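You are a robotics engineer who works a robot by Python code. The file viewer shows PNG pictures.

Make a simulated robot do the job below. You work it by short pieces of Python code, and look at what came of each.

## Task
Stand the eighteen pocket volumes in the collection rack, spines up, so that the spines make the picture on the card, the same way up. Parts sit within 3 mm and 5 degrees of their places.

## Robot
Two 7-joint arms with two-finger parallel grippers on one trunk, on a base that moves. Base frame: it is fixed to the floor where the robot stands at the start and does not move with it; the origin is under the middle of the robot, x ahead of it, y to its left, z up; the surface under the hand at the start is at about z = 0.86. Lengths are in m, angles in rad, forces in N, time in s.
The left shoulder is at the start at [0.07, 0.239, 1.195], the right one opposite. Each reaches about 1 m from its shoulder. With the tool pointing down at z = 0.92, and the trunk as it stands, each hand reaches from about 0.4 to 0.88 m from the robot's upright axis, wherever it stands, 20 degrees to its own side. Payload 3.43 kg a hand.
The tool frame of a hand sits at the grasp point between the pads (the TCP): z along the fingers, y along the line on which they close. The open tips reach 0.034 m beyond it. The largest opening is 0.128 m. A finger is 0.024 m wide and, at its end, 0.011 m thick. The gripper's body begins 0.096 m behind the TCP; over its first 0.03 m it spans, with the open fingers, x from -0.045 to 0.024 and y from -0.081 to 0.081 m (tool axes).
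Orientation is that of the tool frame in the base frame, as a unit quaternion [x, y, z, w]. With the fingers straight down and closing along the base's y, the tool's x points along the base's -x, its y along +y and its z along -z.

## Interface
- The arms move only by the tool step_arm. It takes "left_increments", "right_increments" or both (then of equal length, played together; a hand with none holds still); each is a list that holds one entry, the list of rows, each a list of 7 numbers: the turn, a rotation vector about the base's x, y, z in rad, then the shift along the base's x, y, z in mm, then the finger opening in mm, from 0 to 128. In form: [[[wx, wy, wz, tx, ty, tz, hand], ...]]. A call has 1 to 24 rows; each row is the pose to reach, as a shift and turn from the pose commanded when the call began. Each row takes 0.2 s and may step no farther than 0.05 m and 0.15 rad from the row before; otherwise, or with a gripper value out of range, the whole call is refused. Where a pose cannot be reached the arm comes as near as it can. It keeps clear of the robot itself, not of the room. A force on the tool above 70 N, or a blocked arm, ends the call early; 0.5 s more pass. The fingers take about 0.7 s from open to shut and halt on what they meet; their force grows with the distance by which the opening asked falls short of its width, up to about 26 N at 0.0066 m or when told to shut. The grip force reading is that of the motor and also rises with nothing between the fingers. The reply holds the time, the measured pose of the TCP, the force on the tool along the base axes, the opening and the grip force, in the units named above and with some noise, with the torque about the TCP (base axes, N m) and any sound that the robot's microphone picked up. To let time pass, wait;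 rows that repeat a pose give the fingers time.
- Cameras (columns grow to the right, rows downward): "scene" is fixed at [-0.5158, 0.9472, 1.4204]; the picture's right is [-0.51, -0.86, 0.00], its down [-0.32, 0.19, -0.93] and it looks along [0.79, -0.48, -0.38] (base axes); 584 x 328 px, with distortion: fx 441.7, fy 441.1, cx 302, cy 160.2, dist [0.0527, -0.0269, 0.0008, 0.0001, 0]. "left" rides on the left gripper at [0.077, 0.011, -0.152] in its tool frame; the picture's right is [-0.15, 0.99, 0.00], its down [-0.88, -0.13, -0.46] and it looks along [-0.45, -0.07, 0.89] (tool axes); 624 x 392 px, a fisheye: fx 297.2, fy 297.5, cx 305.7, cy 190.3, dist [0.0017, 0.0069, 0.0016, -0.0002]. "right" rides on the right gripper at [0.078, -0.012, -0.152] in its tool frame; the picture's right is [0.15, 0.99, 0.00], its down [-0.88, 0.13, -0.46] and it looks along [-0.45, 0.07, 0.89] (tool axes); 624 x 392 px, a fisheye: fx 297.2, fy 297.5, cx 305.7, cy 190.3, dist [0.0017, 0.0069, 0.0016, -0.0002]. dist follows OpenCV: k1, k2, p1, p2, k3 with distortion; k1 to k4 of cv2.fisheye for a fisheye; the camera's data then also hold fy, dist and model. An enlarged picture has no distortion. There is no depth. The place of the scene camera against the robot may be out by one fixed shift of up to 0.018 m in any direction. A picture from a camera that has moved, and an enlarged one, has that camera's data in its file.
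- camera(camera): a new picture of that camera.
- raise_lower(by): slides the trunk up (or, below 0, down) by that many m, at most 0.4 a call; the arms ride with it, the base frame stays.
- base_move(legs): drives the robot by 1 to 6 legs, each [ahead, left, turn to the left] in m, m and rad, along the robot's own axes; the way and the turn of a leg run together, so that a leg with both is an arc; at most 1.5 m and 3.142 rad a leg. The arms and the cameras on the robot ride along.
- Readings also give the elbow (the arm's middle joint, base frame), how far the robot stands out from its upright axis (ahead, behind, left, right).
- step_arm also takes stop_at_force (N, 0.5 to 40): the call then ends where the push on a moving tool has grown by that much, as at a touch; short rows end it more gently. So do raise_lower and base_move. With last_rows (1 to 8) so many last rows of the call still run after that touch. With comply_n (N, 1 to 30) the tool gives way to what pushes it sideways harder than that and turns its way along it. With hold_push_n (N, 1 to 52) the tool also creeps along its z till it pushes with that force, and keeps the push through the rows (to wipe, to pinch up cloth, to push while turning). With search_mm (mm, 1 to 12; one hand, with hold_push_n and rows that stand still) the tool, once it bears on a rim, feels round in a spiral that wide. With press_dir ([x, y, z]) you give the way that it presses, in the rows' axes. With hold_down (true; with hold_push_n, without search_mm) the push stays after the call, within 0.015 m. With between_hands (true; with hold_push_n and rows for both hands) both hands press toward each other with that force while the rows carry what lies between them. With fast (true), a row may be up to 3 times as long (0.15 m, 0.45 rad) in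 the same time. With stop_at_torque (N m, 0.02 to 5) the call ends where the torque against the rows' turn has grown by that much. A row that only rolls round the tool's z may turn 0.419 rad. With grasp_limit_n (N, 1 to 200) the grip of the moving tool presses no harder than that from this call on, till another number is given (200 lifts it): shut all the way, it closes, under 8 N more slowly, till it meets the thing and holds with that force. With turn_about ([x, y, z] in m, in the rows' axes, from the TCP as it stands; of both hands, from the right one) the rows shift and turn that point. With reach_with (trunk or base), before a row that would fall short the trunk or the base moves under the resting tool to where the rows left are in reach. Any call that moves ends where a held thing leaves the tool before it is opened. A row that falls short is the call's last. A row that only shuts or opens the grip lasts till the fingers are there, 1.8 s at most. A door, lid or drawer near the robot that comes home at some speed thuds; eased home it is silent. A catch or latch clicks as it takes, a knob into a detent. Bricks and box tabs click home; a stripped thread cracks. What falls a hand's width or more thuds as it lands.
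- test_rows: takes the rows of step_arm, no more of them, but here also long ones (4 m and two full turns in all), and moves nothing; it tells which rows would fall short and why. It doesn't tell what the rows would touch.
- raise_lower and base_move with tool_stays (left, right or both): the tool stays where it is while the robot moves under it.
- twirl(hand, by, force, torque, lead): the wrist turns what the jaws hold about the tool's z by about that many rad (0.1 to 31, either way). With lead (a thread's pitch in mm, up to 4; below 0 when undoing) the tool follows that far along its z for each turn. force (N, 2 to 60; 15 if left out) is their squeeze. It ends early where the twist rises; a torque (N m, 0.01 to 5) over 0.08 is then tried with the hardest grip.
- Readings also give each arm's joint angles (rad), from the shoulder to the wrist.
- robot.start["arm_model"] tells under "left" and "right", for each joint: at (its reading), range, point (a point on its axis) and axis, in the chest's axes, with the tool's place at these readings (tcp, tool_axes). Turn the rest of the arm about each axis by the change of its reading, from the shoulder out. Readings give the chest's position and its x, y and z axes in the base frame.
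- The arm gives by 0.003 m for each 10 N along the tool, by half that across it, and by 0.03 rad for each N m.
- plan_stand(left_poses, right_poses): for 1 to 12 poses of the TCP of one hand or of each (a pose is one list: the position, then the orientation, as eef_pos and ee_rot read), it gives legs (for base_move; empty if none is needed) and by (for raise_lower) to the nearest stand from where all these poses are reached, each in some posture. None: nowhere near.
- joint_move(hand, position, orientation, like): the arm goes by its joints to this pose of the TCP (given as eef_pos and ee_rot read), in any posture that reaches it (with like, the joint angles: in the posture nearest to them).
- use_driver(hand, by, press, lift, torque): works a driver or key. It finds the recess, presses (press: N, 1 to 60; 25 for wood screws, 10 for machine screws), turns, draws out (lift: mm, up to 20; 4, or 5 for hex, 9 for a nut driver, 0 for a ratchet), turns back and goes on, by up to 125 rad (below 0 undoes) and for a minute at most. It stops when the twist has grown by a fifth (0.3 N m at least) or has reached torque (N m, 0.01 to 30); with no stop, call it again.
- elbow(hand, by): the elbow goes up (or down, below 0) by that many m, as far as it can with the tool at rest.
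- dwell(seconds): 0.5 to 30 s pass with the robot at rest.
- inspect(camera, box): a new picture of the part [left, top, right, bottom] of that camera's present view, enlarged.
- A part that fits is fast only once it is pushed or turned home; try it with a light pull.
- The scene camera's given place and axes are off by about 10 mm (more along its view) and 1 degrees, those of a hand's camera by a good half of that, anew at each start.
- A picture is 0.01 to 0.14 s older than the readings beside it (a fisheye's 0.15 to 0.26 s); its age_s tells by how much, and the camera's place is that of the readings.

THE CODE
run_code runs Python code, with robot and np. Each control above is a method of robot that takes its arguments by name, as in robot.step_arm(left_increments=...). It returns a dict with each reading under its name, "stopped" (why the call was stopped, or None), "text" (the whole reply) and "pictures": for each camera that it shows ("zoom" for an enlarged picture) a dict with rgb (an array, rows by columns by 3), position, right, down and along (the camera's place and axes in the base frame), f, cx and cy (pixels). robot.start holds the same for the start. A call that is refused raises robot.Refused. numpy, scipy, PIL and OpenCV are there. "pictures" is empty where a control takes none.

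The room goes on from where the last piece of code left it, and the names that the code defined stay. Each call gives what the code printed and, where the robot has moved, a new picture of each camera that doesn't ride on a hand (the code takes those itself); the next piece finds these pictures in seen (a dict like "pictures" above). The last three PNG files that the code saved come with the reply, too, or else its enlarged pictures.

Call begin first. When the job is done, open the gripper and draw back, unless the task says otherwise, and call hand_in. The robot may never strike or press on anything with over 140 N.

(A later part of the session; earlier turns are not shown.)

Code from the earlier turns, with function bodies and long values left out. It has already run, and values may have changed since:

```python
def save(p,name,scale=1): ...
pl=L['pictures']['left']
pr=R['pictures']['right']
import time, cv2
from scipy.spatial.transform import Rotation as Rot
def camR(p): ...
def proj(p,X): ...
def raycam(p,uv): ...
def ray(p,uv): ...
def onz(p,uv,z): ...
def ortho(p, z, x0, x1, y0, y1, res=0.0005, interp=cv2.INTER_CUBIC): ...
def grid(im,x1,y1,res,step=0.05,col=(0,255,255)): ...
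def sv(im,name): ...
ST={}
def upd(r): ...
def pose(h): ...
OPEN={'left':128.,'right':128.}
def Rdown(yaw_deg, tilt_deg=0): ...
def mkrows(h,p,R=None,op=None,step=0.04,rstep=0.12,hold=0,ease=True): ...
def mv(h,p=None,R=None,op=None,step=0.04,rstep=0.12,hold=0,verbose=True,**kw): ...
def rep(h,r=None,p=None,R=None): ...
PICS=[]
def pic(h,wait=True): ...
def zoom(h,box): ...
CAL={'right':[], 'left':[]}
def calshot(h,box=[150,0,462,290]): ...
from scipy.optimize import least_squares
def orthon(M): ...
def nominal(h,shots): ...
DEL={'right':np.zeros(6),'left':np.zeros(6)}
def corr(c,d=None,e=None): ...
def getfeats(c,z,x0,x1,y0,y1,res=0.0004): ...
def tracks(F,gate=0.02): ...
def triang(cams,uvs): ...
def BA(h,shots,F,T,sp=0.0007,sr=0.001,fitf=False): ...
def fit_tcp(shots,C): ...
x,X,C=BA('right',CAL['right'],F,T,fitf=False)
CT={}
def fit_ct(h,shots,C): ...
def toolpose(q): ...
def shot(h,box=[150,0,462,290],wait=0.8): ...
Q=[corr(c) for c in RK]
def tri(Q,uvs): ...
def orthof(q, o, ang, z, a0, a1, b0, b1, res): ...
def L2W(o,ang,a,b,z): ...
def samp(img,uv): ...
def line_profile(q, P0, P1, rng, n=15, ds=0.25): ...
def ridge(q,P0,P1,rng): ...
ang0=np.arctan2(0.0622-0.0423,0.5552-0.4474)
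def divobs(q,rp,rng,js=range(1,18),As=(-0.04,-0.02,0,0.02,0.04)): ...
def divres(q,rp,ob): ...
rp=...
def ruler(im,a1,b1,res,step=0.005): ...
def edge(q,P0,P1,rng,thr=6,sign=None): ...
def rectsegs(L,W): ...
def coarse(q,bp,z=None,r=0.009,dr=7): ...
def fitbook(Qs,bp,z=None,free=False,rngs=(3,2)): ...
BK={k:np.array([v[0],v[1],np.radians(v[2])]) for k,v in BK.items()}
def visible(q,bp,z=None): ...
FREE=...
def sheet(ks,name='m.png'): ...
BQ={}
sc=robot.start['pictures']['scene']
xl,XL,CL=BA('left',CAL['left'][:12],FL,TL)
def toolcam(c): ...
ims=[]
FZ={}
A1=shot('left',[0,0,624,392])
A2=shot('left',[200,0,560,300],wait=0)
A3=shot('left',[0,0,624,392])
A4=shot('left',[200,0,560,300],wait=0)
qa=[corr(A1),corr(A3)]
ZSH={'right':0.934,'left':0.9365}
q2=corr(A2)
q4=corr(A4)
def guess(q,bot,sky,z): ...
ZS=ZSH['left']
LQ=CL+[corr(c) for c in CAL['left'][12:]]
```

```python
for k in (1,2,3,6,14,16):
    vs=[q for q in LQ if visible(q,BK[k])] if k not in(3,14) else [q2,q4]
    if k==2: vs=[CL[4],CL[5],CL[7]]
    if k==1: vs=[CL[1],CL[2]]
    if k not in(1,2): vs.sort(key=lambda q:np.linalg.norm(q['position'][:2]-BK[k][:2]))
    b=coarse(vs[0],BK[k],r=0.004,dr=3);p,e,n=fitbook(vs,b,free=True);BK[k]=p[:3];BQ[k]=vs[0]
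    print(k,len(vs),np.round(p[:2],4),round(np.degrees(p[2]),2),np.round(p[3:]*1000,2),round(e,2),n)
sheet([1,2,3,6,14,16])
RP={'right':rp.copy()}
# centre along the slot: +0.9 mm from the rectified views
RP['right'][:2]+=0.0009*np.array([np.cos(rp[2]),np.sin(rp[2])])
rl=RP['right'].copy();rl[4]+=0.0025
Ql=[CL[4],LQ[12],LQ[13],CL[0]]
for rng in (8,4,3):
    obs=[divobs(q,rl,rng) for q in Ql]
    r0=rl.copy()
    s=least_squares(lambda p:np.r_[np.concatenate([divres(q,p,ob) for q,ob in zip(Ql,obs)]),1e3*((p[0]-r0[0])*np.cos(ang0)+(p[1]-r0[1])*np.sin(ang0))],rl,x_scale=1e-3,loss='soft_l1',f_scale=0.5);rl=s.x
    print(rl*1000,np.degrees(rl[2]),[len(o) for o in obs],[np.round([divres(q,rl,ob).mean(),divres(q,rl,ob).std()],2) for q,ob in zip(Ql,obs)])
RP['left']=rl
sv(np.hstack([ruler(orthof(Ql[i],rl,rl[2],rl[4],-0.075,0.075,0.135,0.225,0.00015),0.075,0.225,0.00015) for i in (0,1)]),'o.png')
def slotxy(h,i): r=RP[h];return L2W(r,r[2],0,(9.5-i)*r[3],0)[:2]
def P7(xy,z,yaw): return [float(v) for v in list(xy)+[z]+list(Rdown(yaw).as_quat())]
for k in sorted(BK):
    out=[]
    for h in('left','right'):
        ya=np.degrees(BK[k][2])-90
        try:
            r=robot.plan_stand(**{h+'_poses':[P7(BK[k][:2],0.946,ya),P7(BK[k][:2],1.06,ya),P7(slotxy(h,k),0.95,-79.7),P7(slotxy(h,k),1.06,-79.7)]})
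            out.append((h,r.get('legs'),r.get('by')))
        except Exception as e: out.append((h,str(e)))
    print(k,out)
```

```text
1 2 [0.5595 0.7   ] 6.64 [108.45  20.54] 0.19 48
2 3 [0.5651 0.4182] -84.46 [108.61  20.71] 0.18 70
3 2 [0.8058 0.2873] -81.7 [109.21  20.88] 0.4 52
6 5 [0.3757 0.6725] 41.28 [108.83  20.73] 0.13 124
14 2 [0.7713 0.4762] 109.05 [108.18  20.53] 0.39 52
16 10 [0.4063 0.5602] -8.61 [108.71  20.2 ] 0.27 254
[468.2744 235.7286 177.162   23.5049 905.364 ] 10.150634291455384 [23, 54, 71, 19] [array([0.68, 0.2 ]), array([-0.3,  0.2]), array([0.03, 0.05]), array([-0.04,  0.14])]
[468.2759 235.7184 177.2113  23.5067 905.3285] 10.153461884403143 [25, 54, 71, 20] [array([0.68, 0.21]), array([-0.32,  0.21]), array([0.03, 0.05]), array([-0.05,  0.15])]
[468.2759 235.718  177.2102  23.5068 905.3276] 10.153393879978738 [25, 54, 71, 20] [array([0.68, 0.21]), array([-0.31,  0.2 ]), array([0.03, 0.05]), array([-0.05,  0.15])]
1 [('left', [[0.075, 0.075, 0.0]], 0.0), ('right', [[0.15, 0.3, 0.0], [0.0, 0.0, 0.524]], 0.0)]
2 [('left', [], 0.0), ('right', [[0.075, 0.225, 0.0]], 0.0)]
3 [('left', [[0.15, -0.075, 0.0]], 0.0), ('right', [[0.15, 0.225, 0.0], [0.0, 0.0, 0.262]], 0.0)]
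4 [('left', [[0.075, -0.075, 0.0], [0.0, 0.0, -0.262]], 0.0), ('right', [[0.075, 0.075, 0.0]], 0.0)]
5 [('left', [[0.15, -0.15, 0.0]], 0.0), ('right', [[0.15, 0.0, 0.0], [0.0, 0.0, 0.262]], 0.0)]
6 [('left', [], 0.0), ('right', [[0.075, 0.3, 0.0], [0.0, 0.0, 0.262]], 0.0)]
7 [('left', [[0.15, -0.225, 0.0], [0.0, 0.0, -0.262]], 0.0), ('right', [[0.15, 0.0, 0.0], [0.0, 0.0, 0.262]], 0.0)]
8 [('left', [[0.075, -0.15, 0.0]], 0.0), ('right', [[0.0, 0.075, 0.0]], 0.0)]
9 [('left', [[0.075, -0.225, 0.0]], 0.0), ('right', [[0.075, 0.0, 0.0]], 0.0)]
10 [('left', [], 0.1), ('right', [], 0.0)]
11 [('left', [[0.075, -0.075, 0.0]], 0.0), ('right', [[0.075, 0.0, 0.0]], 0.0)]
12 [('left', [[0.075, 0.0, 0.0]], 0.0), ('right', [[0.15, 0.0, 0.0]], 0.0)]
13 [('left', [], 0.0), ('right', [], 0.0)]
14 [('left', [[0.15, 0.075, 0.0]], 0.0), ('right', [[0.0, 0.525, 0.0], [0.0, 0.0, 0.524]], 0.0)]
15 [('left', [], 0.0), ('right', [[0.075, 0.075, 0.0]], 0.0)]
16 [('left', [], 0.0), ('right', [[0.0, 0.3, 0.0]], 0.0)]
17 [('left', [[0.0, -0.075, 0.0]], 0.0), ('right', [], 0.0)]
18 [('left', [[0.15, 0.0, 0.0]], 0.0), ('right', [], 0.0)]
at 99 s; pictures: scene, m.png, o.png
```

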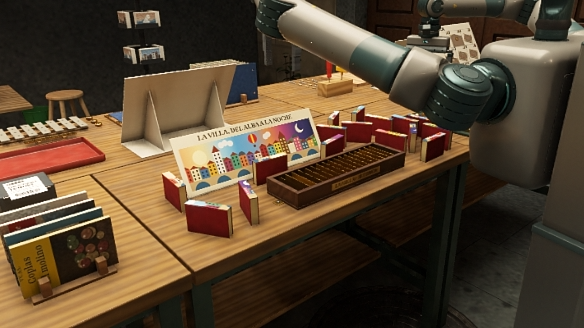

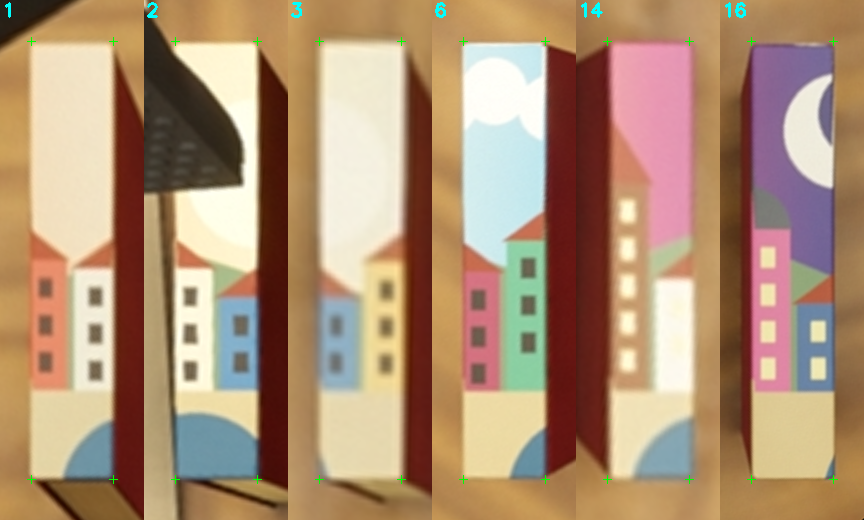

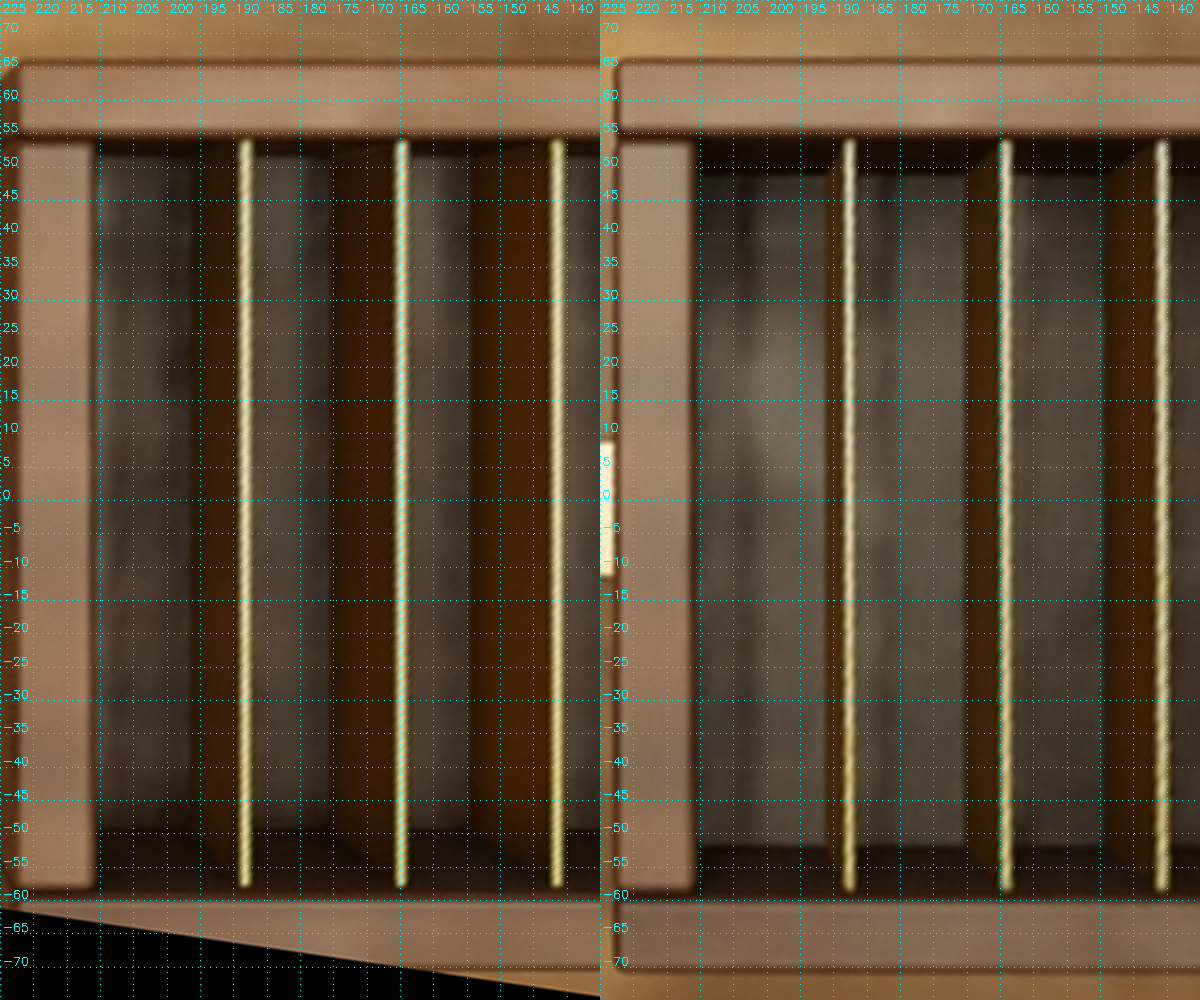

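```python
pl['hand']='left';pr['hand']='right'
qq=[corr(pl),corr(pr)]
print(tri(qq,[(328/2,102/2),(575/2,42/2)]),tri(qq,[(440/2,78/2),(710/2,60/2)]))
z=zoom('scene',[180,130,584,328]);save(z,'z.png',2)
im=(255*(z['rgb']/255.)**0.5).astype(np.uint8);sv(cv2.resize(im,None,fx=2,fy=2),'z.png');ZSC=z
ZS=0.934
for k in (1,2,3,6,14,16):
    vs=[q for q in LQ if visible(q,BK[k])] if k not in(3,14) else [q2,q4]
    if k==2: vs=[CL[4],CL[5],CL[7]]
    if k==1: vs=[CL[1],CL[2]]
    p,e,n=fitbook(vs,BK[k],free=True,rngs=(5,3,2));BK[k]=p[:3]
    print(k,len(vs),np.round(p[:2],4),round(np.degrees(p[2]),2),np.round(p[3:]*1000,2),round(e,2),n)
mv('left',[0.50,0.45,1.12],Rdown(-80))
```

```text
(array([ 0.2711, -0.1108,  0.2501]), array([1.8, 2. ])) (array([0.2766, 0.1106, 0.2618]), array([0.6, 0.7]))
1 2 [0.5609 0.7011] 6.6 [109.65  20.74] 0.18 47
2 3 [0.5661 0.4171] -84.49 [109.09  20.88] 0.19 68
3 2 [0.8064 0.2866] -81.71 [109.92  21.02] 0.45 52
6 6 [0.3749 0.6733] 41.27 [109.62  20.85] 0.28 148
14 2 [0.7717 0.4767] 109.12 [108.78  20.53] 0.42 52
16 11 [0.4059 0.56  ] -8.64 [109.49  20.33] 0.34 286
left pos [0.4986 0.4526 1.1178] err [-1.4  2.6 -2.2] rerr [-0.4  -0.12 -0.1 ] F [0.2, -0.2, -0.5] op 127.9 gf 0.1 t 101.0
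at 101 s; pictures: scene, z.png
```

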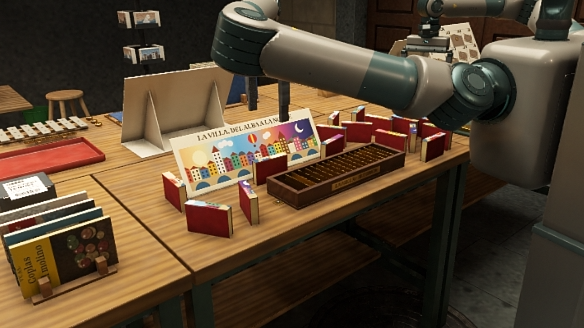

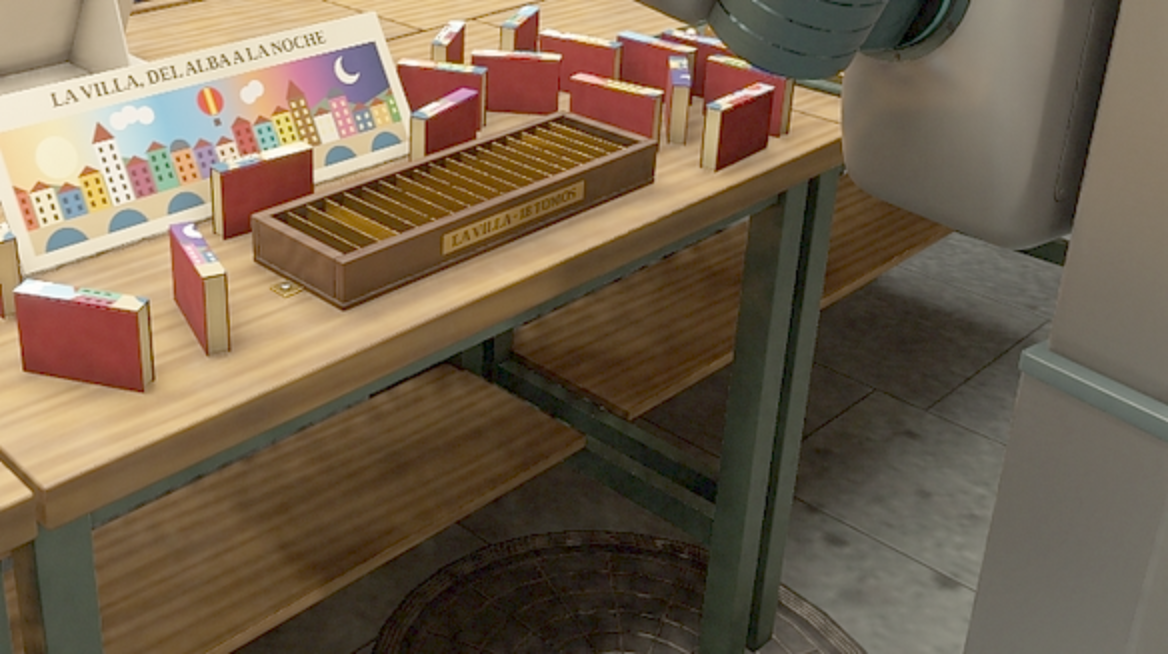

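```python
def est(h):
    p=robot.camera(camera=h)['pictures'][h];p['hand']=h
    return toolpose(corr(p))
def inc(h,d,rv=(0,0,0),n=1,hold=0,op=None,**kw):
    op=OPEN[h] if op is None else op
    rows=[[float(v) for v in list(np.array(rv)*i/n)+list(np.array(d)*1000*i/n)+[op]] for i in range(1,n+1)]
    rows+=[rows[-1]]*hold
    r=upd(robot.step_arm(**{h+'_increments':[rows]},**kw));OPEN[h]=op
    return r
def fine(h,p,R,tol=0.0004,rtol=0.15,it=5,verbose=True):
    for k in range(it+1):
        q,Rq=est(h);d=np.array(p)-q;rv=(R*Rq.inv()).as_rotvec()
        if (np.abs(d).max()<tol and np.degrees(np.abs(rv).max())<rtol) or k==it: break
        assert np.linalg.norm(d)<0.03 and np.linalg.norm(rv)<0.1,(d,rv)
        r=inc(h,d,rv,n=2,hold=2)
        if r['stopped']: print('STOP',r['stopped']);break
    if verbose: print('fine',k,np.round(-d*1000,2),np.round(-np.degrees(rv),2))
    return d,rv
def rectpts(o,ang,a0,a1,b0,b1,n=12):
    a=np.r_[np.linspace(a0,a1,n),np.full(n,a1),np.linspace(a1,a0,n),np.full(n,a0)];b=np.r_[np.full(n,b0),np.linspace(b0,b1,n),np.full(n,b1),np.linspace(b1,b0,n)]
    return L2W(o,ang,a,b,0)[:,:2]
DONE=[]
def clearance(k,op=0.124,th=0.018):
    b=BK[k];F_=np.vstack([rectpts(b,b[2],s*op/2,s*(op/2+th),-0.013,0.013) for s in(1,-1)])
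    out={}
    for j,c in BK.items():
        if j==k or j in DONE: continue
        out[j]=np.linalg.norm(F_[:,None]-rectpts(c,c[2],-0.055,0.055,-0.0105,0.0105,60)[None],axis=2).min()
    r=RP['right'];out['rack']=np.linalg.norm(F_[:,None]-rectpts(r,r[2],-0.067,0.067,-0.221,0.221,300)[None],axis=2).min()
    t=np.linspace(0,1,300)[:,None]
    for f in (0.3,0.65,1.0):
        A=np.array([0.5692,0.6649])*(1-f)+np.array([0.657,0.675])*f;B=np.array([0.6516,0.1745])*(1-f)+np.array([0.7306,0.1902])*f
        out['card%.1f'%f]=np.linalg.norm(F_[:,None]-(A+(B-A)*t)[None],axis=2).min()
    return sorted([(round(v*1000),j) for j,v in out.items()],key=lambda a:a[0])[:3]
for k in range(18,0,-1): print(k,clearance(k));DONE.append(k)
DONE=[]
def goyaw(h,p,yaw,**kw):
    # turn by the tracked (unwrapped) yaw, in pieces under 180 degrees
    p0=pose(h)[0];y0=YAW[h];n=max(1,int(np.ceil(abs(yaw-y0)/140)))
    for i in range(1,n+1):
        r=mv(h,p0+(np.array(p)-p0)*i/n,Rdown(y0+(yaw-y0)*i/n),verbose=(i==n),**kw)
        YAW[h]=y0+(yaw-y0)*i/n
        if r['stopped']: raise RuntimeError('stopped '+str(r['stopped']))
    return r
YAW={'right':-60,'left':-80}
k=18;h='right';ya=np.degrees(BK[k][2])-90
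goyaw(h,[BK[k][0],BK[k][1],1.06],ya)
mv(h,[BK[k][0],BK[k][1],0.99],Rdown(ya))
fine(h,[BK[k][0],BK[k][1],0.99],Rdown(ya))
print(ST['right_joint angles'])
BOX={'right':[195,60,425,290],'left':[195,60,425,290]}
s=shot(h,BOX[h]);print(s['f']);save(s,'m.png',2)
print(fitbook([corr(s)],BK[k],free=True,rngs=(10,4,2)),BK[k])
```

```text
18 [(5, 8), (16, 17), (29, 9)]
17 [(0, 8), (8, 13), (33, 10)]
16 [(45, 6), (71, 'rack'), (93, 2)]
15 [(25, 'rack'), (37, 12), (68, 'card0.3')]
14 [(56, 'card1.0'), (57, 3), (86, 'card0.7')]
13 [(32, 10), (37, 11), (47, 'rack')]
12 [(52, 11), (56, 'card1.0'), (72, 5)]
11 [(16, 5), (55, 4), (105, 8)]
10 [(51, 'rack'), (114, 9), (125, 8)]
9 [(27, 8), (76, 4), (158, 7)]
8 [(32, 4), (108, 7), (181, 5)]
7 [(35, 4), (43, 5), (238, 'rack')]
6 [(62, 1), (159, 'card0.3'), (174, 'rack')]
5 [(108, 4), (128, 'card1.0'), (139, 'card0.7')]
4 [(183, 'rack'), (275, 'card1.0'), (278, 'card0.7')]
3 [(76, 'card1.0'), (104, 'card0.7'), (132, 'card0.3')]
2 [(42, 'rack'), (51, 'card0.3'), (81, 'card0.7')]
1 [(24, 'card0.7'), (27, 'card1.0'), (39, 'card0.3')]
right pos [ 0.5255 -0.2172  1.0605] err [ 1.2 -0.4  0.5] rerr [-0.4  -0.11 -0.11] F [-0.2, 0.1, -0.8] op 128.0 gf 0.0 t 108.2
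right pos [ 0.5248 -0.2168  0.9905] err [0.5 0.  0.5] rerr [-0.13 -0.34 -0.18] F [0.5, 0.3, -1.2] op 128.0 gf 0.1 t 109.2
fine 5 [1.1  1.45 0.46] [ 0.09  0.19 -0.09]
[2.089, 0.703, -2.173, 2.066, -1.325, 1.18, 2.601]
713.7
(array([ 0.5243, -0.216 , -2.9784,  0.1105,  0.0206]), np.float64(0.17020270843457908), 26) [ 0.5243 -0.2168 -2.9755]
at 115 s; pictures: scene, m.png
```

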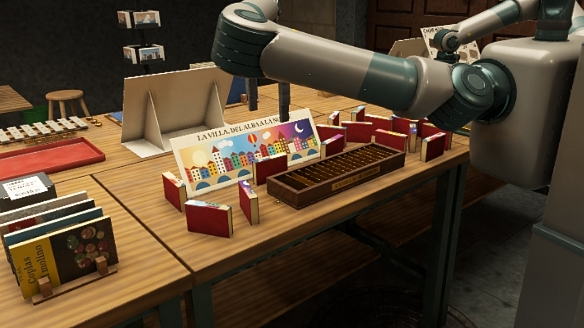

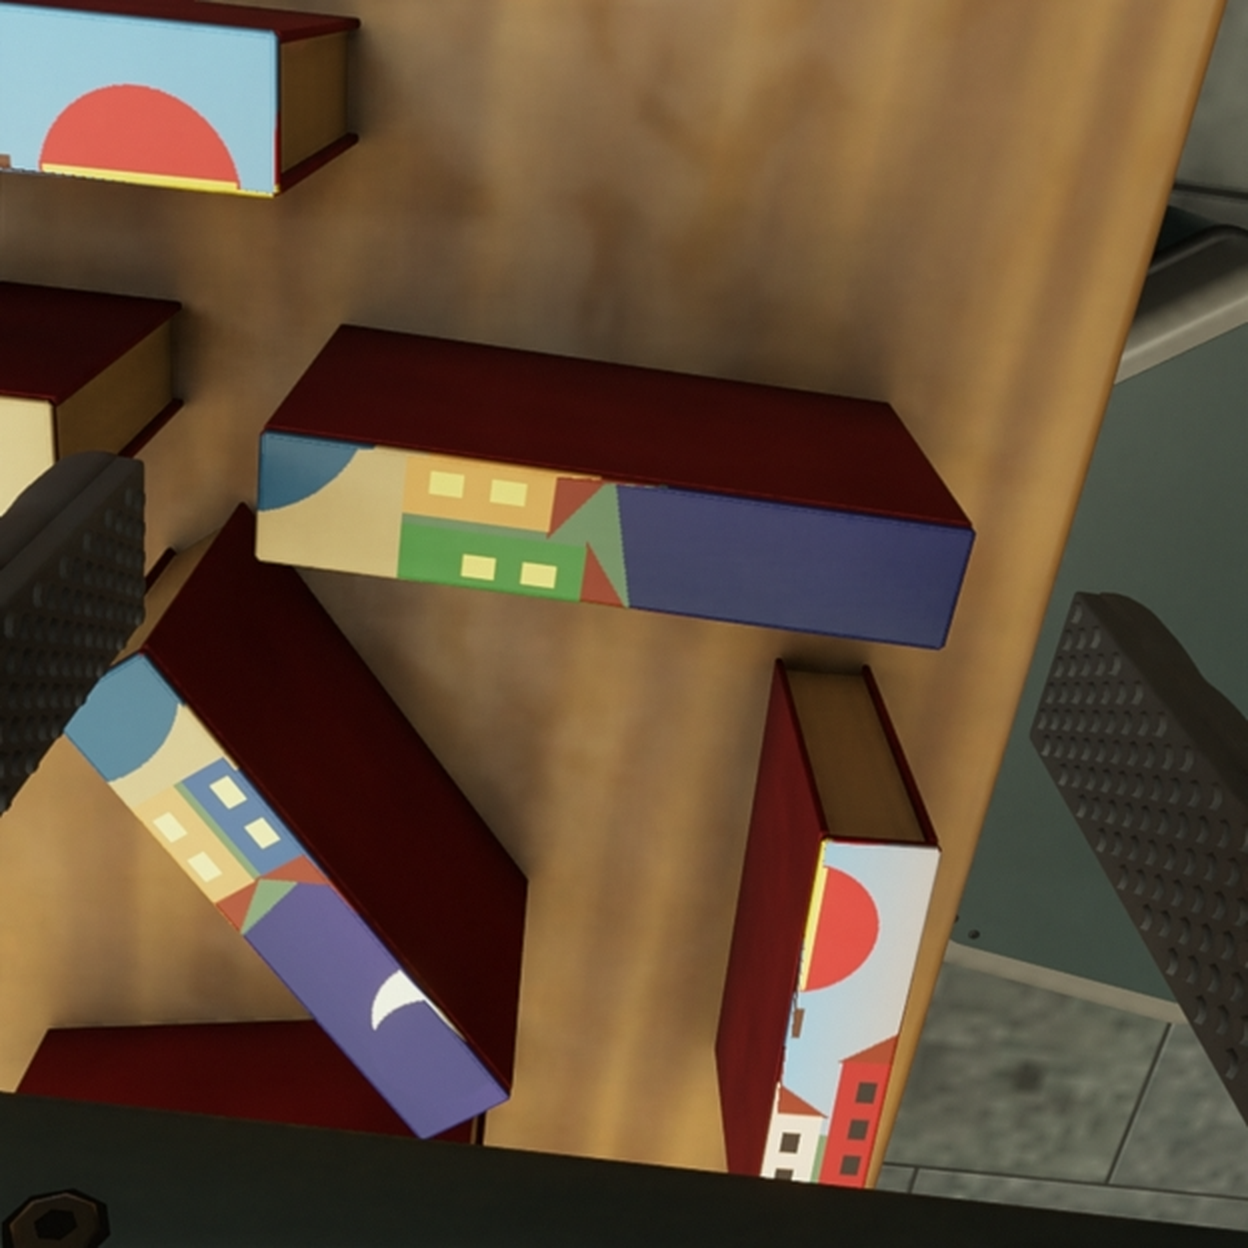

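```python
def vis():
    s=shot('right',BOX['right'],wait=0);q=corr(s);p,e,n=fitbook([q],BK[18],free=True,rngs=(10,4,2));T_,R_=toolpose(q)
    return T_,T_-np.r_[p[:2]-BK[18][:2],0],R_,p[3]
def log(tag):
    T_,V,R_,L_=vis();b=np.r_[BK[18][:2],0.99]
    print(tag,'read',np.round((pose('right')[0]-b)*1000,2),'cam',np.round((T_-b)*1000,2),'vis',np.round((V-b)*1000,2)[:2],'L',round(L_*1000,2),np.round(np.degrees((R_*Rdown(ya).inv()).as_rotvec()),2))
log('0')
for d in [(0,-0.5,0),(0,-0.5,0),(0,-0.5,0),(0,-0.5,0),(0,0.5,0),(0,0.5,0),(0,0.5,0),(-1,0,0),(-1,0,0),(1,0,0),(0,0,5),(0,0,5),(0,0,-5),(0,0,-5)]:
    inc('right',np.array(d)/1000,n=2,hold=2);upd(robot.dwell(seconds=0.5));log(d)
q=toolcam(FZ['right',-1])
for uv in [(329,213),(292,205),(255,200),(205,220),(150,270),(125,295),(45,358)]:
    d=ray(q,uv)[0];t=(0.011-q['position'][0])/d[0];print(uv,np.round((q['position']+t*d)*1000,1))
```

```text
0 read [ 3.04  1.44 -0.3 ] cam [1.24 1.63 0.55] vis [1.22 0.8 ] L 110.51 [ 0.08  0.18 -0.11]
(0, -0.5, 0) read [ 2.64  1.84 -1.9 ] cam [ 1.5  -0.66 -1.16] vis [1.21 0.3 ] L 110.01 [-0.02  0.26 -0.07]
(0, -0.5, 0) read [ 2.34  1.64 -0.1 ] cam [ 3.12  0.05 -1.32] vis [1.62 0.43] L 109.77 [-0.05  0.19 -0.02]
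(0, -0.5, 0) read [1.34 1.34 0.5 ] cam [ 0.93 -0.05  0.39] vis [ 1.46 -0.49] L 110.31 [-0.03  0.18 -0.16]
(0, -0.5, 0) read [ 2.74 -0.86  0.3 ] cam [ 1.87 -0.71  0.4 ] vis [ 1.42 -1.39] L 110.18 [ 0.03  0.24 -0.09]
(0, 0.5, 0) read [ 1.54  0.14 -0.9 ] cam [ 2.18 -0.29  0.13] vis [ 1.07 -1.07] L 110.46 [-0.01  0.21 -0.19]
(0, 0.5, 0) read [ 2.24  1.74 -0.1 ] cam [2.   1.13 0.12] vis [1.18 0.38] L 110.26 [-0.01  0.16 -0.18]
(0, 0.5, 0) read [1.94 2.14 0.2 ] cam [1.71 1.63 0.42] vis [0.87 0.84] L 110.25 [-0.01  0.16 -0.17]
(-1, 0, 0) read [ 0.24  1.84 -0.4 ] cam [ 0.69  0.91 -0.89] vis [0.09 0.67] L 109.97 [-0.05  0.27 -0.16]
(-1, 0, 0) read [-0.06  2.34 -0.1 ] cam [ 0.4  1.4 -0.6] vis [-0.23  1.14] L 109.94 [-0.05  0.26 -0.16]
(1, 0, 0) read [0.84 2.64 0.7 ] cam [0.28 0.69 1.87] vis [0.51 0.49] L 110.55 [ 0.06  0.29 -0.11]
(0, 0, 5) read [1.64 2.64 5.2 ] cam [0.22 3.4  5.62] vis [0.14 1.92] L 110.54 [ 0.04  0.25 -0.07]
(0, 0, 5) read [ 1.84  3.64 10.6 ] cam [ 0.63  2.   10.78] vis [0.47 1.3 ] L 110.11 [ 0.02  0.24 -0.21]
(0, 0, -5) read [1.14 2.54 3.9 ] cam [0.28 2.37 5.29] vis [0.11 1.9 ] L 110.2 [-0.02  0.14 -0.13]
(0, 0, -5) read [2.04 0.84 1.2 ] cam [ 0.35 -0.92  0.67] vis [0.41 0.53] L 110.03 [-0.09  0.29 -0.1 ]
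(329, 213) [ 11.  -65.6  36.4]
(292, 205) [ 11.  -69.4  37.2]
(255, 200) [ 11.  -72.9  37.2]
(205, 220) [ 11.  -75.2  29.7]
(150, 270) [ 11.  -75.   15.3]
(125, 295) [ 11.  -74.8   8.9]
(45, 358) [ 11.  -75.4  -6.1]
at 134 s; pictures: scene, 236_zoom.png, 239_zoom.png, 242_zoom.png
```

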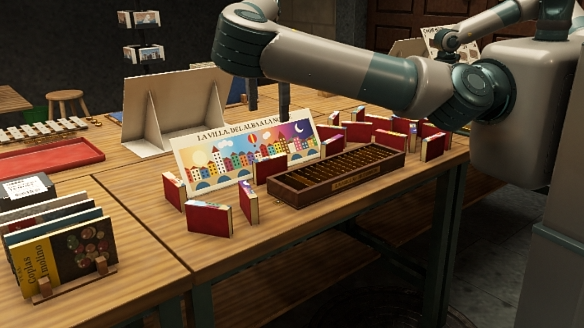

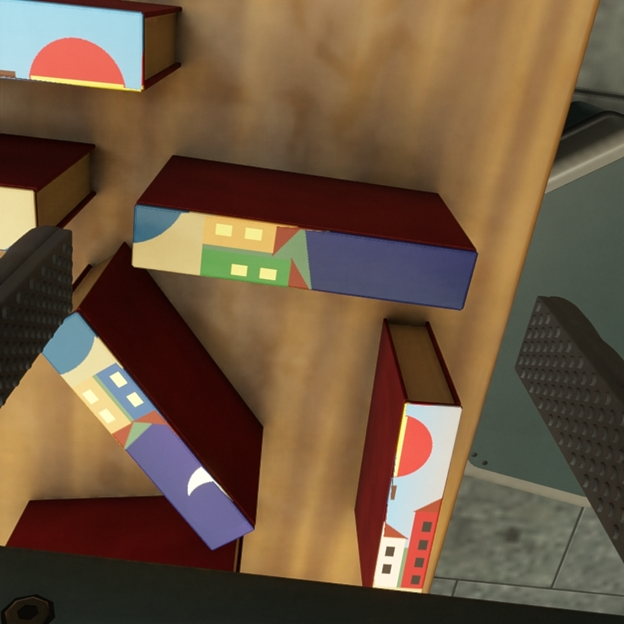

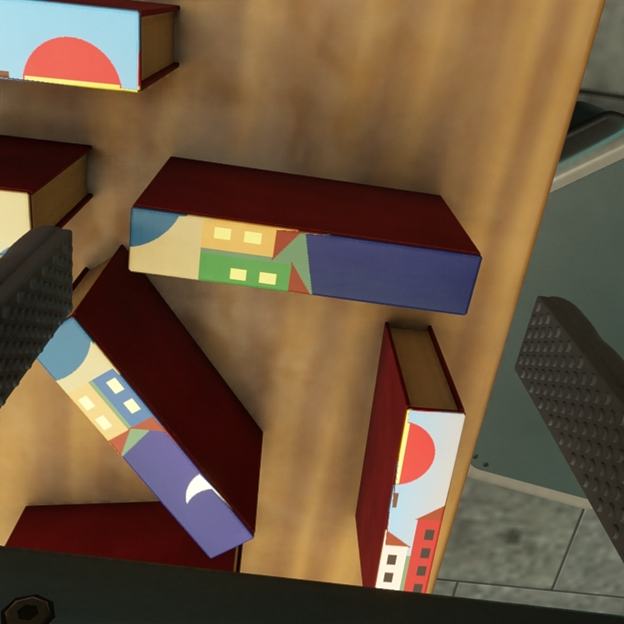

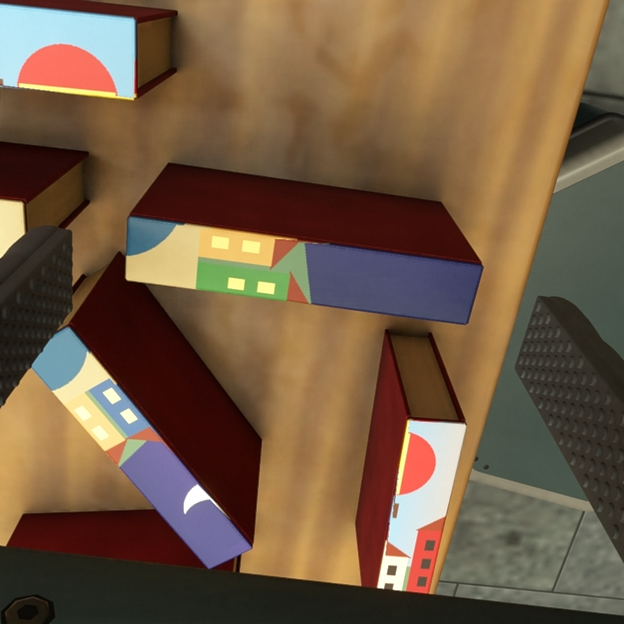

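```python
for k_ in range(18,9,-1): print(k_,clearance(k_,0.120,0.0115));DONE.append(k_)
DONE=[]
BL,BW,BWC,BH=0.110,0.0206,0.021,0.071
# book frame: origin at the spine's centre, a toward the sky end, b to the left, c up
def bookpts(P,Rm,X): return P+np.asarray(X)@Rm.T
def boxsegs(side,H):
    S=[];G=[]
    e=np.linspace(-BL/2+0.003,BL/2-0.003,11)
    for a0,a1 in zip(e[:-1],e[1:]):
        S.append([[a0,side*BW/2,0],[a1,side*BW/2,0]]);G.append(0)
        S.append([[a0,-side*BW/2,0],[a1,-side*BW/2,0]]);G.append(1)
        S.append([[a0,side*BWC/2,-H],[a1,side*BWC/2,-H]]);G.append(2)
    e=np.linspace(-BW/2+0.002,BW/2-0.002,5)
    for sg in(1,-1):
        for b0,b1 in zip(e[:-1],e[1:]): S.append([[sg*BL/2,b0,0],[sg*BL/2,b1,0]]);G.append(3)
        e2=np.linspace(-0.030,-H+0.003,5)
        for c0,c1 in zip(e2[:-1],e2[1:]): S.append([[sg*BL/2,side*BWC/2,c0],[sg*BL/2,side*BWC/2,c1]]);G.append(4)
    return np.array(S),np.array(G)
def fitbox(q,P,Rm,rngs=(10,5,2.5),sig_tilt=0.002,groups=(0,1,2,3,4),freeH=False,thr=3,sig_z=0.003):
    side=1 if (Rm.T@(q['position']-P))[1]>0 else -1
    x=np.zeros(7)
    def pz(x): return P+x[:3],Rm@Rot.from_rotvec(x[3:6]).as_matrix()
    for rng in rngs:
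        S,G=boxsegs(side,BH+x[6]);Pc,Rc=pz(x);ob=[]
        for i,s in enumerate(S):
            if G[i] not in groups: continue
            W_=bookpts(Pc,Rc,s);e=edge(q,W_[0],W_[1],rng,thr=thr)
            if e is not None: ob.append((i,e[0],e[1]))
        I=np.array([o[0] for o in ob]);U=np.array([o[1] for o in ob]);N=np.array([o[2] for o in ob])
        def f(x_):
            S_,_=boxsegs(side,BH+x_[6]);Pc,Rc=pz(x_)
            return np.r_[((proj(q,bookpts(Pc,Rc,S_[I].mean(1)))-U)*N).sum(1),0.3*x_[3]/sig_tilt,0.3*x_[4]/min(sig_tilt,0.004),x_[6]*(1 if freeH else 1e5),0.3*x_[2]/sig_z]
        def loss(z):
            c=(0.5 if rng<6 else 1.5)**2;r=np.array([c*np.log1p(z/c),1/(1+z/c),-1/c/(1+z/c)**2]);r[0,-4:]=z[-4:];r[1,-4:]=1;r[2,-4:]=0;return r
        s=least_squares(f,x,x_scale=[1e-3]*3+[1e-2]*3+[1e-3],loss=loss);x=s.x
    r=s.fun[:-4];Pc,Rc=pz(x)
    info={int(g):(int((G[I]==g).sum()),round(float(np.median(abs(r[G[I]==g]))),2)) for g in set(G[I])}
    return Pc,Rc,BH+x[6],info
def Rz(a): return Rot.from_euler('z',a).as_matrix()
def eul(Rm): return np.round(Rot.from_matrix(Rm).as_euler('xyz',degrees=True),2)
def drawbox(q,P,Rm,im=None,sc_=2):
    if im is None: im=cv2.resize((255*(q['rgb']/255.)**0.7).astype(np.uint8),None,fx=sc_,fy=sc_,interpolation=cv2.INTER_CUBIC)
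    side=1 if (Rm.T@(q['position']-P))[1]>0 else -1
    S,G=boxsegs(side,BH)
    for u in proj(q,bookpts(P,Rm,S.mean(1))): cv2.circle(im,(int(round((u[0]+.5)*sc_-.5)),int(round((u[1]+.5)*sc_-.5))),1,(0,255,0),-1)
    return im
s=shot('right',BOX['right'],wait=0);q=corr(s)
P,Rm,H_,info=fitbox(q,np.r_[BK[18][:2],0.934],Rz(BK[18][2]),freeH=True,sig_tilt=0.0002);print(P,eul(Rm),H_,info)
sv(drawbox(q,P,Rm),'m.png')
for j,qq_ in ((13,C[4]),(13,C[8]),(11,C[4]),(4,C[3]),(17,C[5]),(13,Q[0])):
    P,Rm,H_,info=fitbox(qq_,np.r_[BK[j][:2],0.934],Rz(BK[j][2]),freeH=True,sig_tilt=0.0002,rngs=(4,2));print(j,P,eul(Rm),H_,info)
```

```text
18 [(14, 8), (16, 17), (30, 9)]
17 [(6, 8), (13, 13), (38, 10)]
16 [(46, 6), (74, 'rack'), (100, 2)]
15 [(27, 'rack'), (45, 12), (67, 'card0.3')]
14 [(58, 'card1.0'), (66, 3), (88, 'card0.7')]
13 [(41, 10), (43, 11), (46, 'rack')]
12 [(52, 11), (56, 'card1.0'), (72, 5)]
11 [(23, 5), (58, 4), (110, 8)]
10 [(59, 'rack'), (120, 9), (127, 8)]
[ 0.5241 -0.2182  0.9338] [  -0.     -0.   -170.64] 0.07499529849135503 {0: (10, 0.35), 1: (10, 0.17), 2: (10, 0.06), 3: (8, 0.08), 4: (8, 0.18)}
13 [ 0.5562 -0.0345  0.9319] [-0.   -0.   20.17] 0.07338338755857493 {0: (10, 0.13), 1: (10, 1.17), 2: (10, 0.05), 3: (8, 0.21), 4: (8, 0.13)}
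13 [ 0.556  -0.034   0.9323] [ 0.   -0.   20.06] 0.0740466181476529 {0: (10, 0.06), 1: (10, 0.15), 2: (10, 0.02), 3: (8, 0.14), 4: (8, 0.18)}
11 [ 0.7121 -0.0062  0.9331] [-0.    0.   46.98] 0.07394200645658108 {0: (10, 0.19), 1: (10, 0.18), 2: (10, 0.05), 3: (6, 0.21), 4: (8, 0.17)}
4 [ 0.7256 -0.1202  0.9333] [-0.    0.   22.28] 0.07394246822534828 {0: (10, 0.28), 1: (9, 0.21), 2: (10, 0.07), 3: (8, 0.13), 4: (8, 0.33)}
17 [ 0.5563 -0.133   0.9327] [  0.     0.   138.97] 0.07398671585277729 {0: (10, 0.17), 1: (9, 0.29), 2: (10, 0.11), 3: (8, 0.14), 4: (8, 0.18)}
13 [ 0.5569 -0.0338  0.9321] [ 0.   0.  20.2] 0.07387889509171769 {0: (10, 0.1), 1: (10, 1.14), 2: (10, 0.04), 3: (8, 0.15), 4: (8, 0.1)}
at 134 s; pictures: m.png
```

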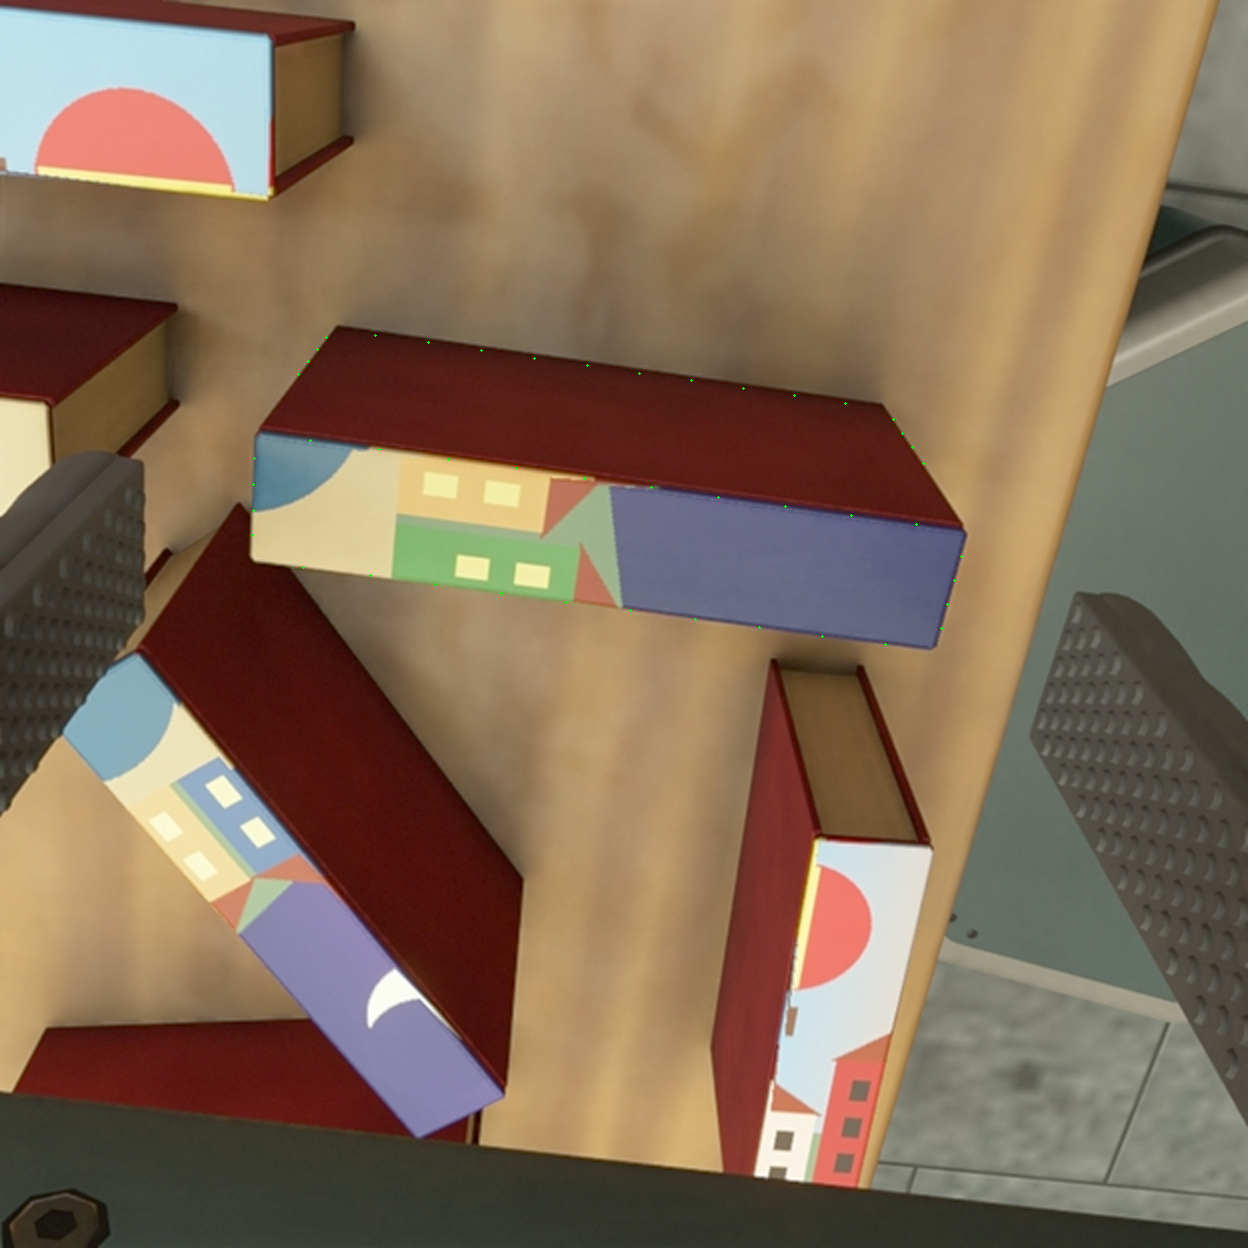

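```python
BH=0.074
print('cover width',np.linalg.norm(np.diff(onz(q,[(775/2-.25,661/2-.25),(865/2-.25,668/2-.25)],0.859),axis=0)))
OFF={'right':0.0011,'left':0.0014}
GD=0.024  # tips this far under the spine
def Rtool_for(phi,flip=False): return Rdown(np.degrees(phi)+(90 if flip else -90))
def seebook(h,k,first=False,wait=0.5):
    s=shot(h,BOX[h],wait);q=corr(s);b=BK[k]
    if first: b=coarse(q,b,z=0.934,r=0.008,dr=3)
    P,Rm,_,info=fitbox(q,np.r_[b[:2],0.934],Rz(b[2]),sig_tilt=0.0003,rngs=(8,4,2.5))
    phi=np.arctan2(Rm[1,0],Rm[0,0]);phi=BK[k][2]+(phi-BK[k][2]+np.pi)%(2*np.pi)-np.pi
    BK[k]=np.r_[P[:2],phi]
    return q,P,Rm,phi,info
def servo_pick(h,k,dz,first=False,tol=(0.0007,0.0005),it=4,flip=False):
    for n in range(it+1):
        q,P,Rm,phi,info=seebook(h,k,first and n==0)
        T_,R_=toolpose(q)
        tgt=P+Rz(phi)@[0,OFF[h],0]+[0,0,0.034-GD+dz]
        d=tgt-T_;rv=(Rtool_for(phi,flip)*R_.inv()).as_rotvec();dl=Rz(phi).T@d
        print(' servo',k,np.round(dl*1000,2),np.round(np.degrees(rv),2),info if n==0 else '')
        good=all(info.get(g,(0,9))[0]>=5 and info[g][1]<1.0 for g in(0,2,3))
        if not good: sv(drawbox(q,P,Rm),'bad.png');raise RuntimeError('poor fit %s'%info)
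        if abs(dl[0])<tol[0] and abs(dl[1])<tol[1] and abs(dl[2])<0.0012 and np.degrees(abs(rv)).max()<0.3: break
        if n==it: break
        assert np.linalg.norm(d)<0.02 and np.linalg.norm(rv)<0.08
        inc(h,d,rv,n=2,hold=1)
    return q,P,Rm,d
def lower_pick(h,k,op=120.,flip=False):
    if abs(OPEN[h]-op)>0.5: inc(h,[0,0,0],n=2,op=op)
    q,P,Rm,d=servo_pick(h,k,0.034,first=True,tol=(0.001,0.001),flip=flip)
    r=inc(h,[0,0,-0.034]+d*[1,1,1],n=7,stop_at_force=4)
    if r['stopped']: rep(h,r);raise RuntimeError('touch on the way down')
    return servo_pick(h,k,0.0,it=3,flip=flip)
inc('right',[0,0,-0.011],n=2,op=120.)
q,P,Rm,d=lower_pick('right',18)
rep('right');sv(drawbox(q,P,Rm),'m.png')
```

```text
cover width 0.02004361095848719
 servo 18 [ 0.92  2.45 -1.87] [-0.38 -0.06 -0.06] {0: (10, 0.42), 1: (10, 0.16), 2: (10, 0.2), 3: (8, 0.08), 4: (8, 0.4)}
 servo 18 [ 0.42 -0.45 -0.19] [ 0.3  -0.   -0.06] 
 servo 18 [-0.79 -1.1   0.16] [0.06 0.17 0.02] 
 servo 18 [-1.09  0.25  1.47] [-0.23 -0.28 -0.07] 
 servo 18 [ 1.28  0.87 -1.04] [ 0.    0.2  -0.05] 
 servo 18 [-0.41 -0.72  1.15] [ 0.03  0.22 -0.05] {0: (10, 0.54), 1: (10, 0.17), 2: (10, 0.31), 3: (8, 0.47), 4: (8, 0.12)}
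 servo 18 [-0.96  0.25 -0.64] [ 0.    0.09 -0.09] 
 servo 18 [ 1.2   0.   -0.09] [0.1  0.07 0.52] 
 servo 18 [-1.15  0.29  0.51] [ 0.1   0.08 -0.06] 
right pos [ 0.524  -0.216   0.9437] F [1.4, -0.7, 1.0] op 120.0 gf 0.1 t 147.3
at 147 s; pictures: scene, m.png
```

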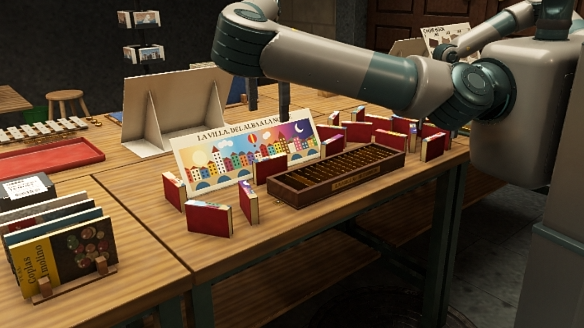

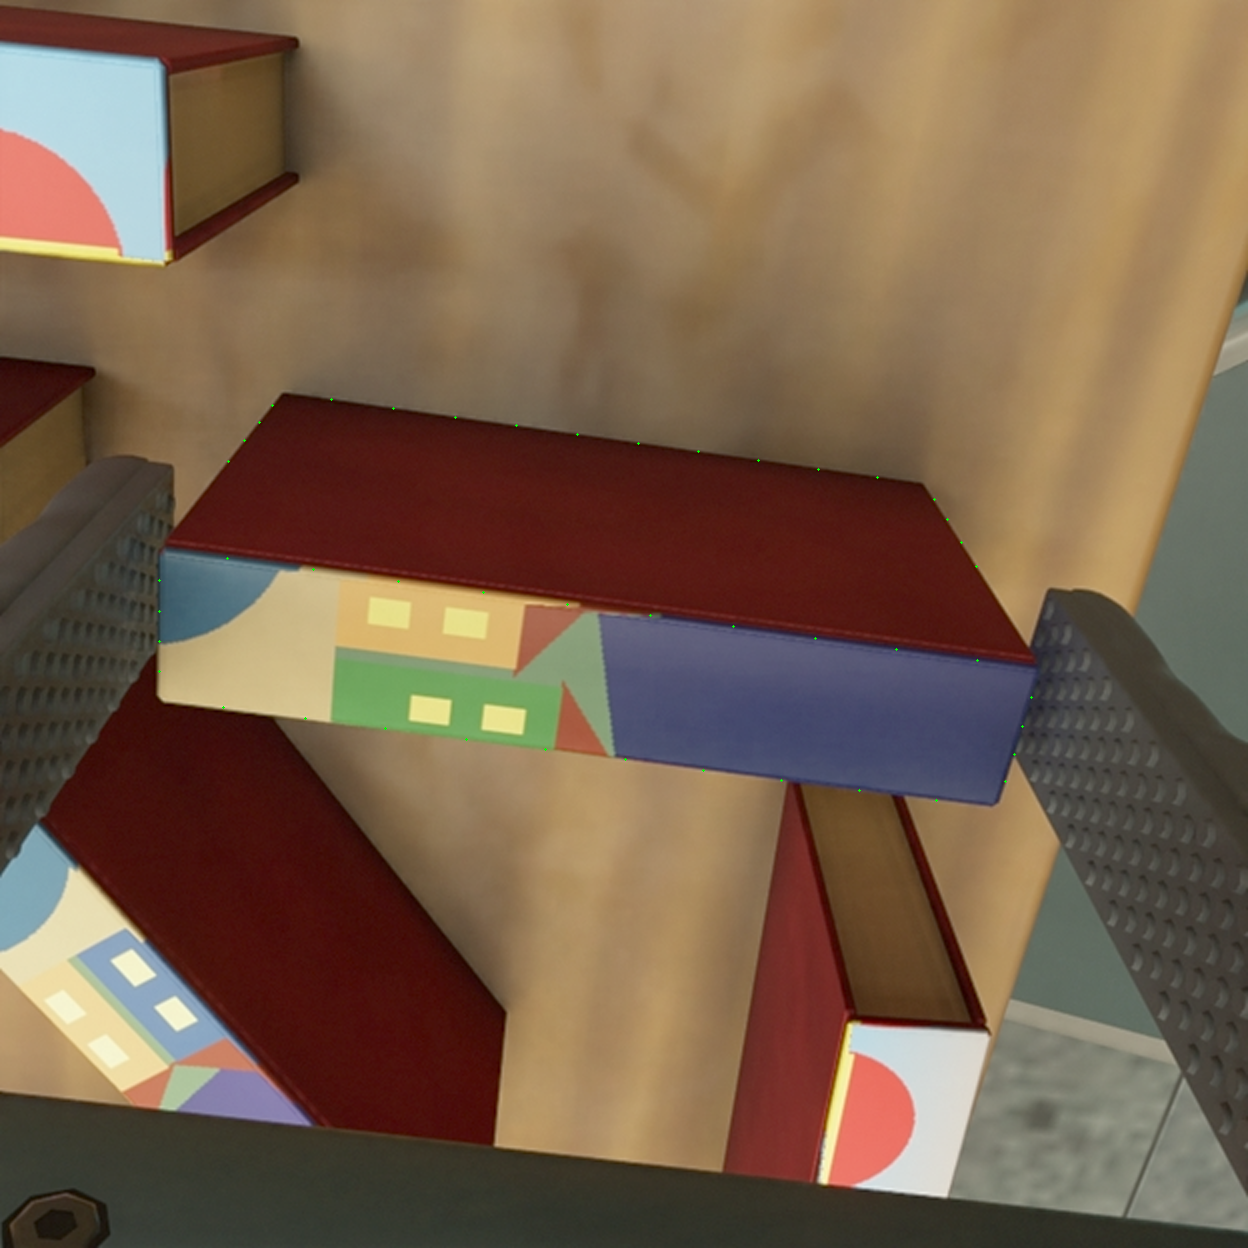

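```python
HELD={}
def grasp(h):
    rows=[[0,0,0,0,0,0,o] for o in (116,112,108,104,101,101,101)]
    r=upd(robot.step_arm(**{h+'_increments':[rows]},grasp_limit_n=22));OPEN[h]=101.
    rep(h,r)
    assert 0.105<ST[h+'_opening']<0.112
def inhand(h,flip=False,q=None,rngs=(12,6,2.5),groups=(0,1,2,3,4),init=False,sig=0.03):
    if q is None: q=corr(shot(h,BOX[h],0.5))
    T_,R_=toolpose(q);Rt=R_.as_matrix()
    if init:
        sg=-1 if flip else 1
        HELD[h]=(np.array([-sg*OFF[h],0,0.034-GD]),np.array([[0,sg,0],[sg,0,0],[0,0,-1.]]))
    t,Rb=HELD[h]
    P,Rm,_,info=fitbox(q,T_+Rt@t,Rt@Rb,sig_tilt=sig,rngs=rngs,groups=groups)
    return q,P,Rm,info,(Rt.T@(P-T_),Rt.T@Rm)
def showheld(H_,flip=False):
    sg=-1 if flip else 1
    return np.round(H_[0]*1000,2),eul(np.array([[0,sg,0],[sg,0,0],[0,0,-1.]]).T@H_[1])
F0=np.array(robot.dwell(seconds=0.6)['right_ft_force']);print(F0)
grasp('right')
q,P,Rm,info,H_=inhand('right',init=True);print(showheld(H_),info)
r=inc('right',[0,0,0.02],n=4);rep('right',r)
r=inc('right',[0,0,0.085],n=4);rep('right',r)
print(robot.dwell(seconds=0.8)['right_ft_force'])
q,P,Rm,info,H_=inhand('right');print(showheld(H_),info);HELD['right']=H_
sv(drawbox(q,P,Rm),'m.png')
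```

```text
[-0.9 -0.1  0.1]
right pos [ 0.5255 -0.216   0.9432] F [0.7, -1.2, 1.6] op 109.9 gf 20.0 t 150.0
(array([-1.19, -0.06, 10.97]), array([0.35, 0.06, 0.  ])) {0: (10, 0.12), 1: (10, 0.12), 2: (10, 0.06), 3: (8, 0.17), 4: (8, 0.28)}
right pos [ 0.5257 -0.2164  0.9635] F [0.7, 0.5, -0.6] op 109.9 gf 19.6 t 151.7
right pos [ 0.524  -0.2151  1.0496] F [0.3, -0.4, -1.9] op 109.9 gf 20.1 t 153.1
[0.3, 0.2, -1.1]
(array([-1.19, -0.04, 10.97]), array([ 0.34,  0.08, -0.01])) {0: (10, 0.12), 1: (10, 0.13), 2: (10, 0.08), 3: (8, 0.17), 4: (8, 0.24)}
at 154 s; pictures: scene, m.png
```

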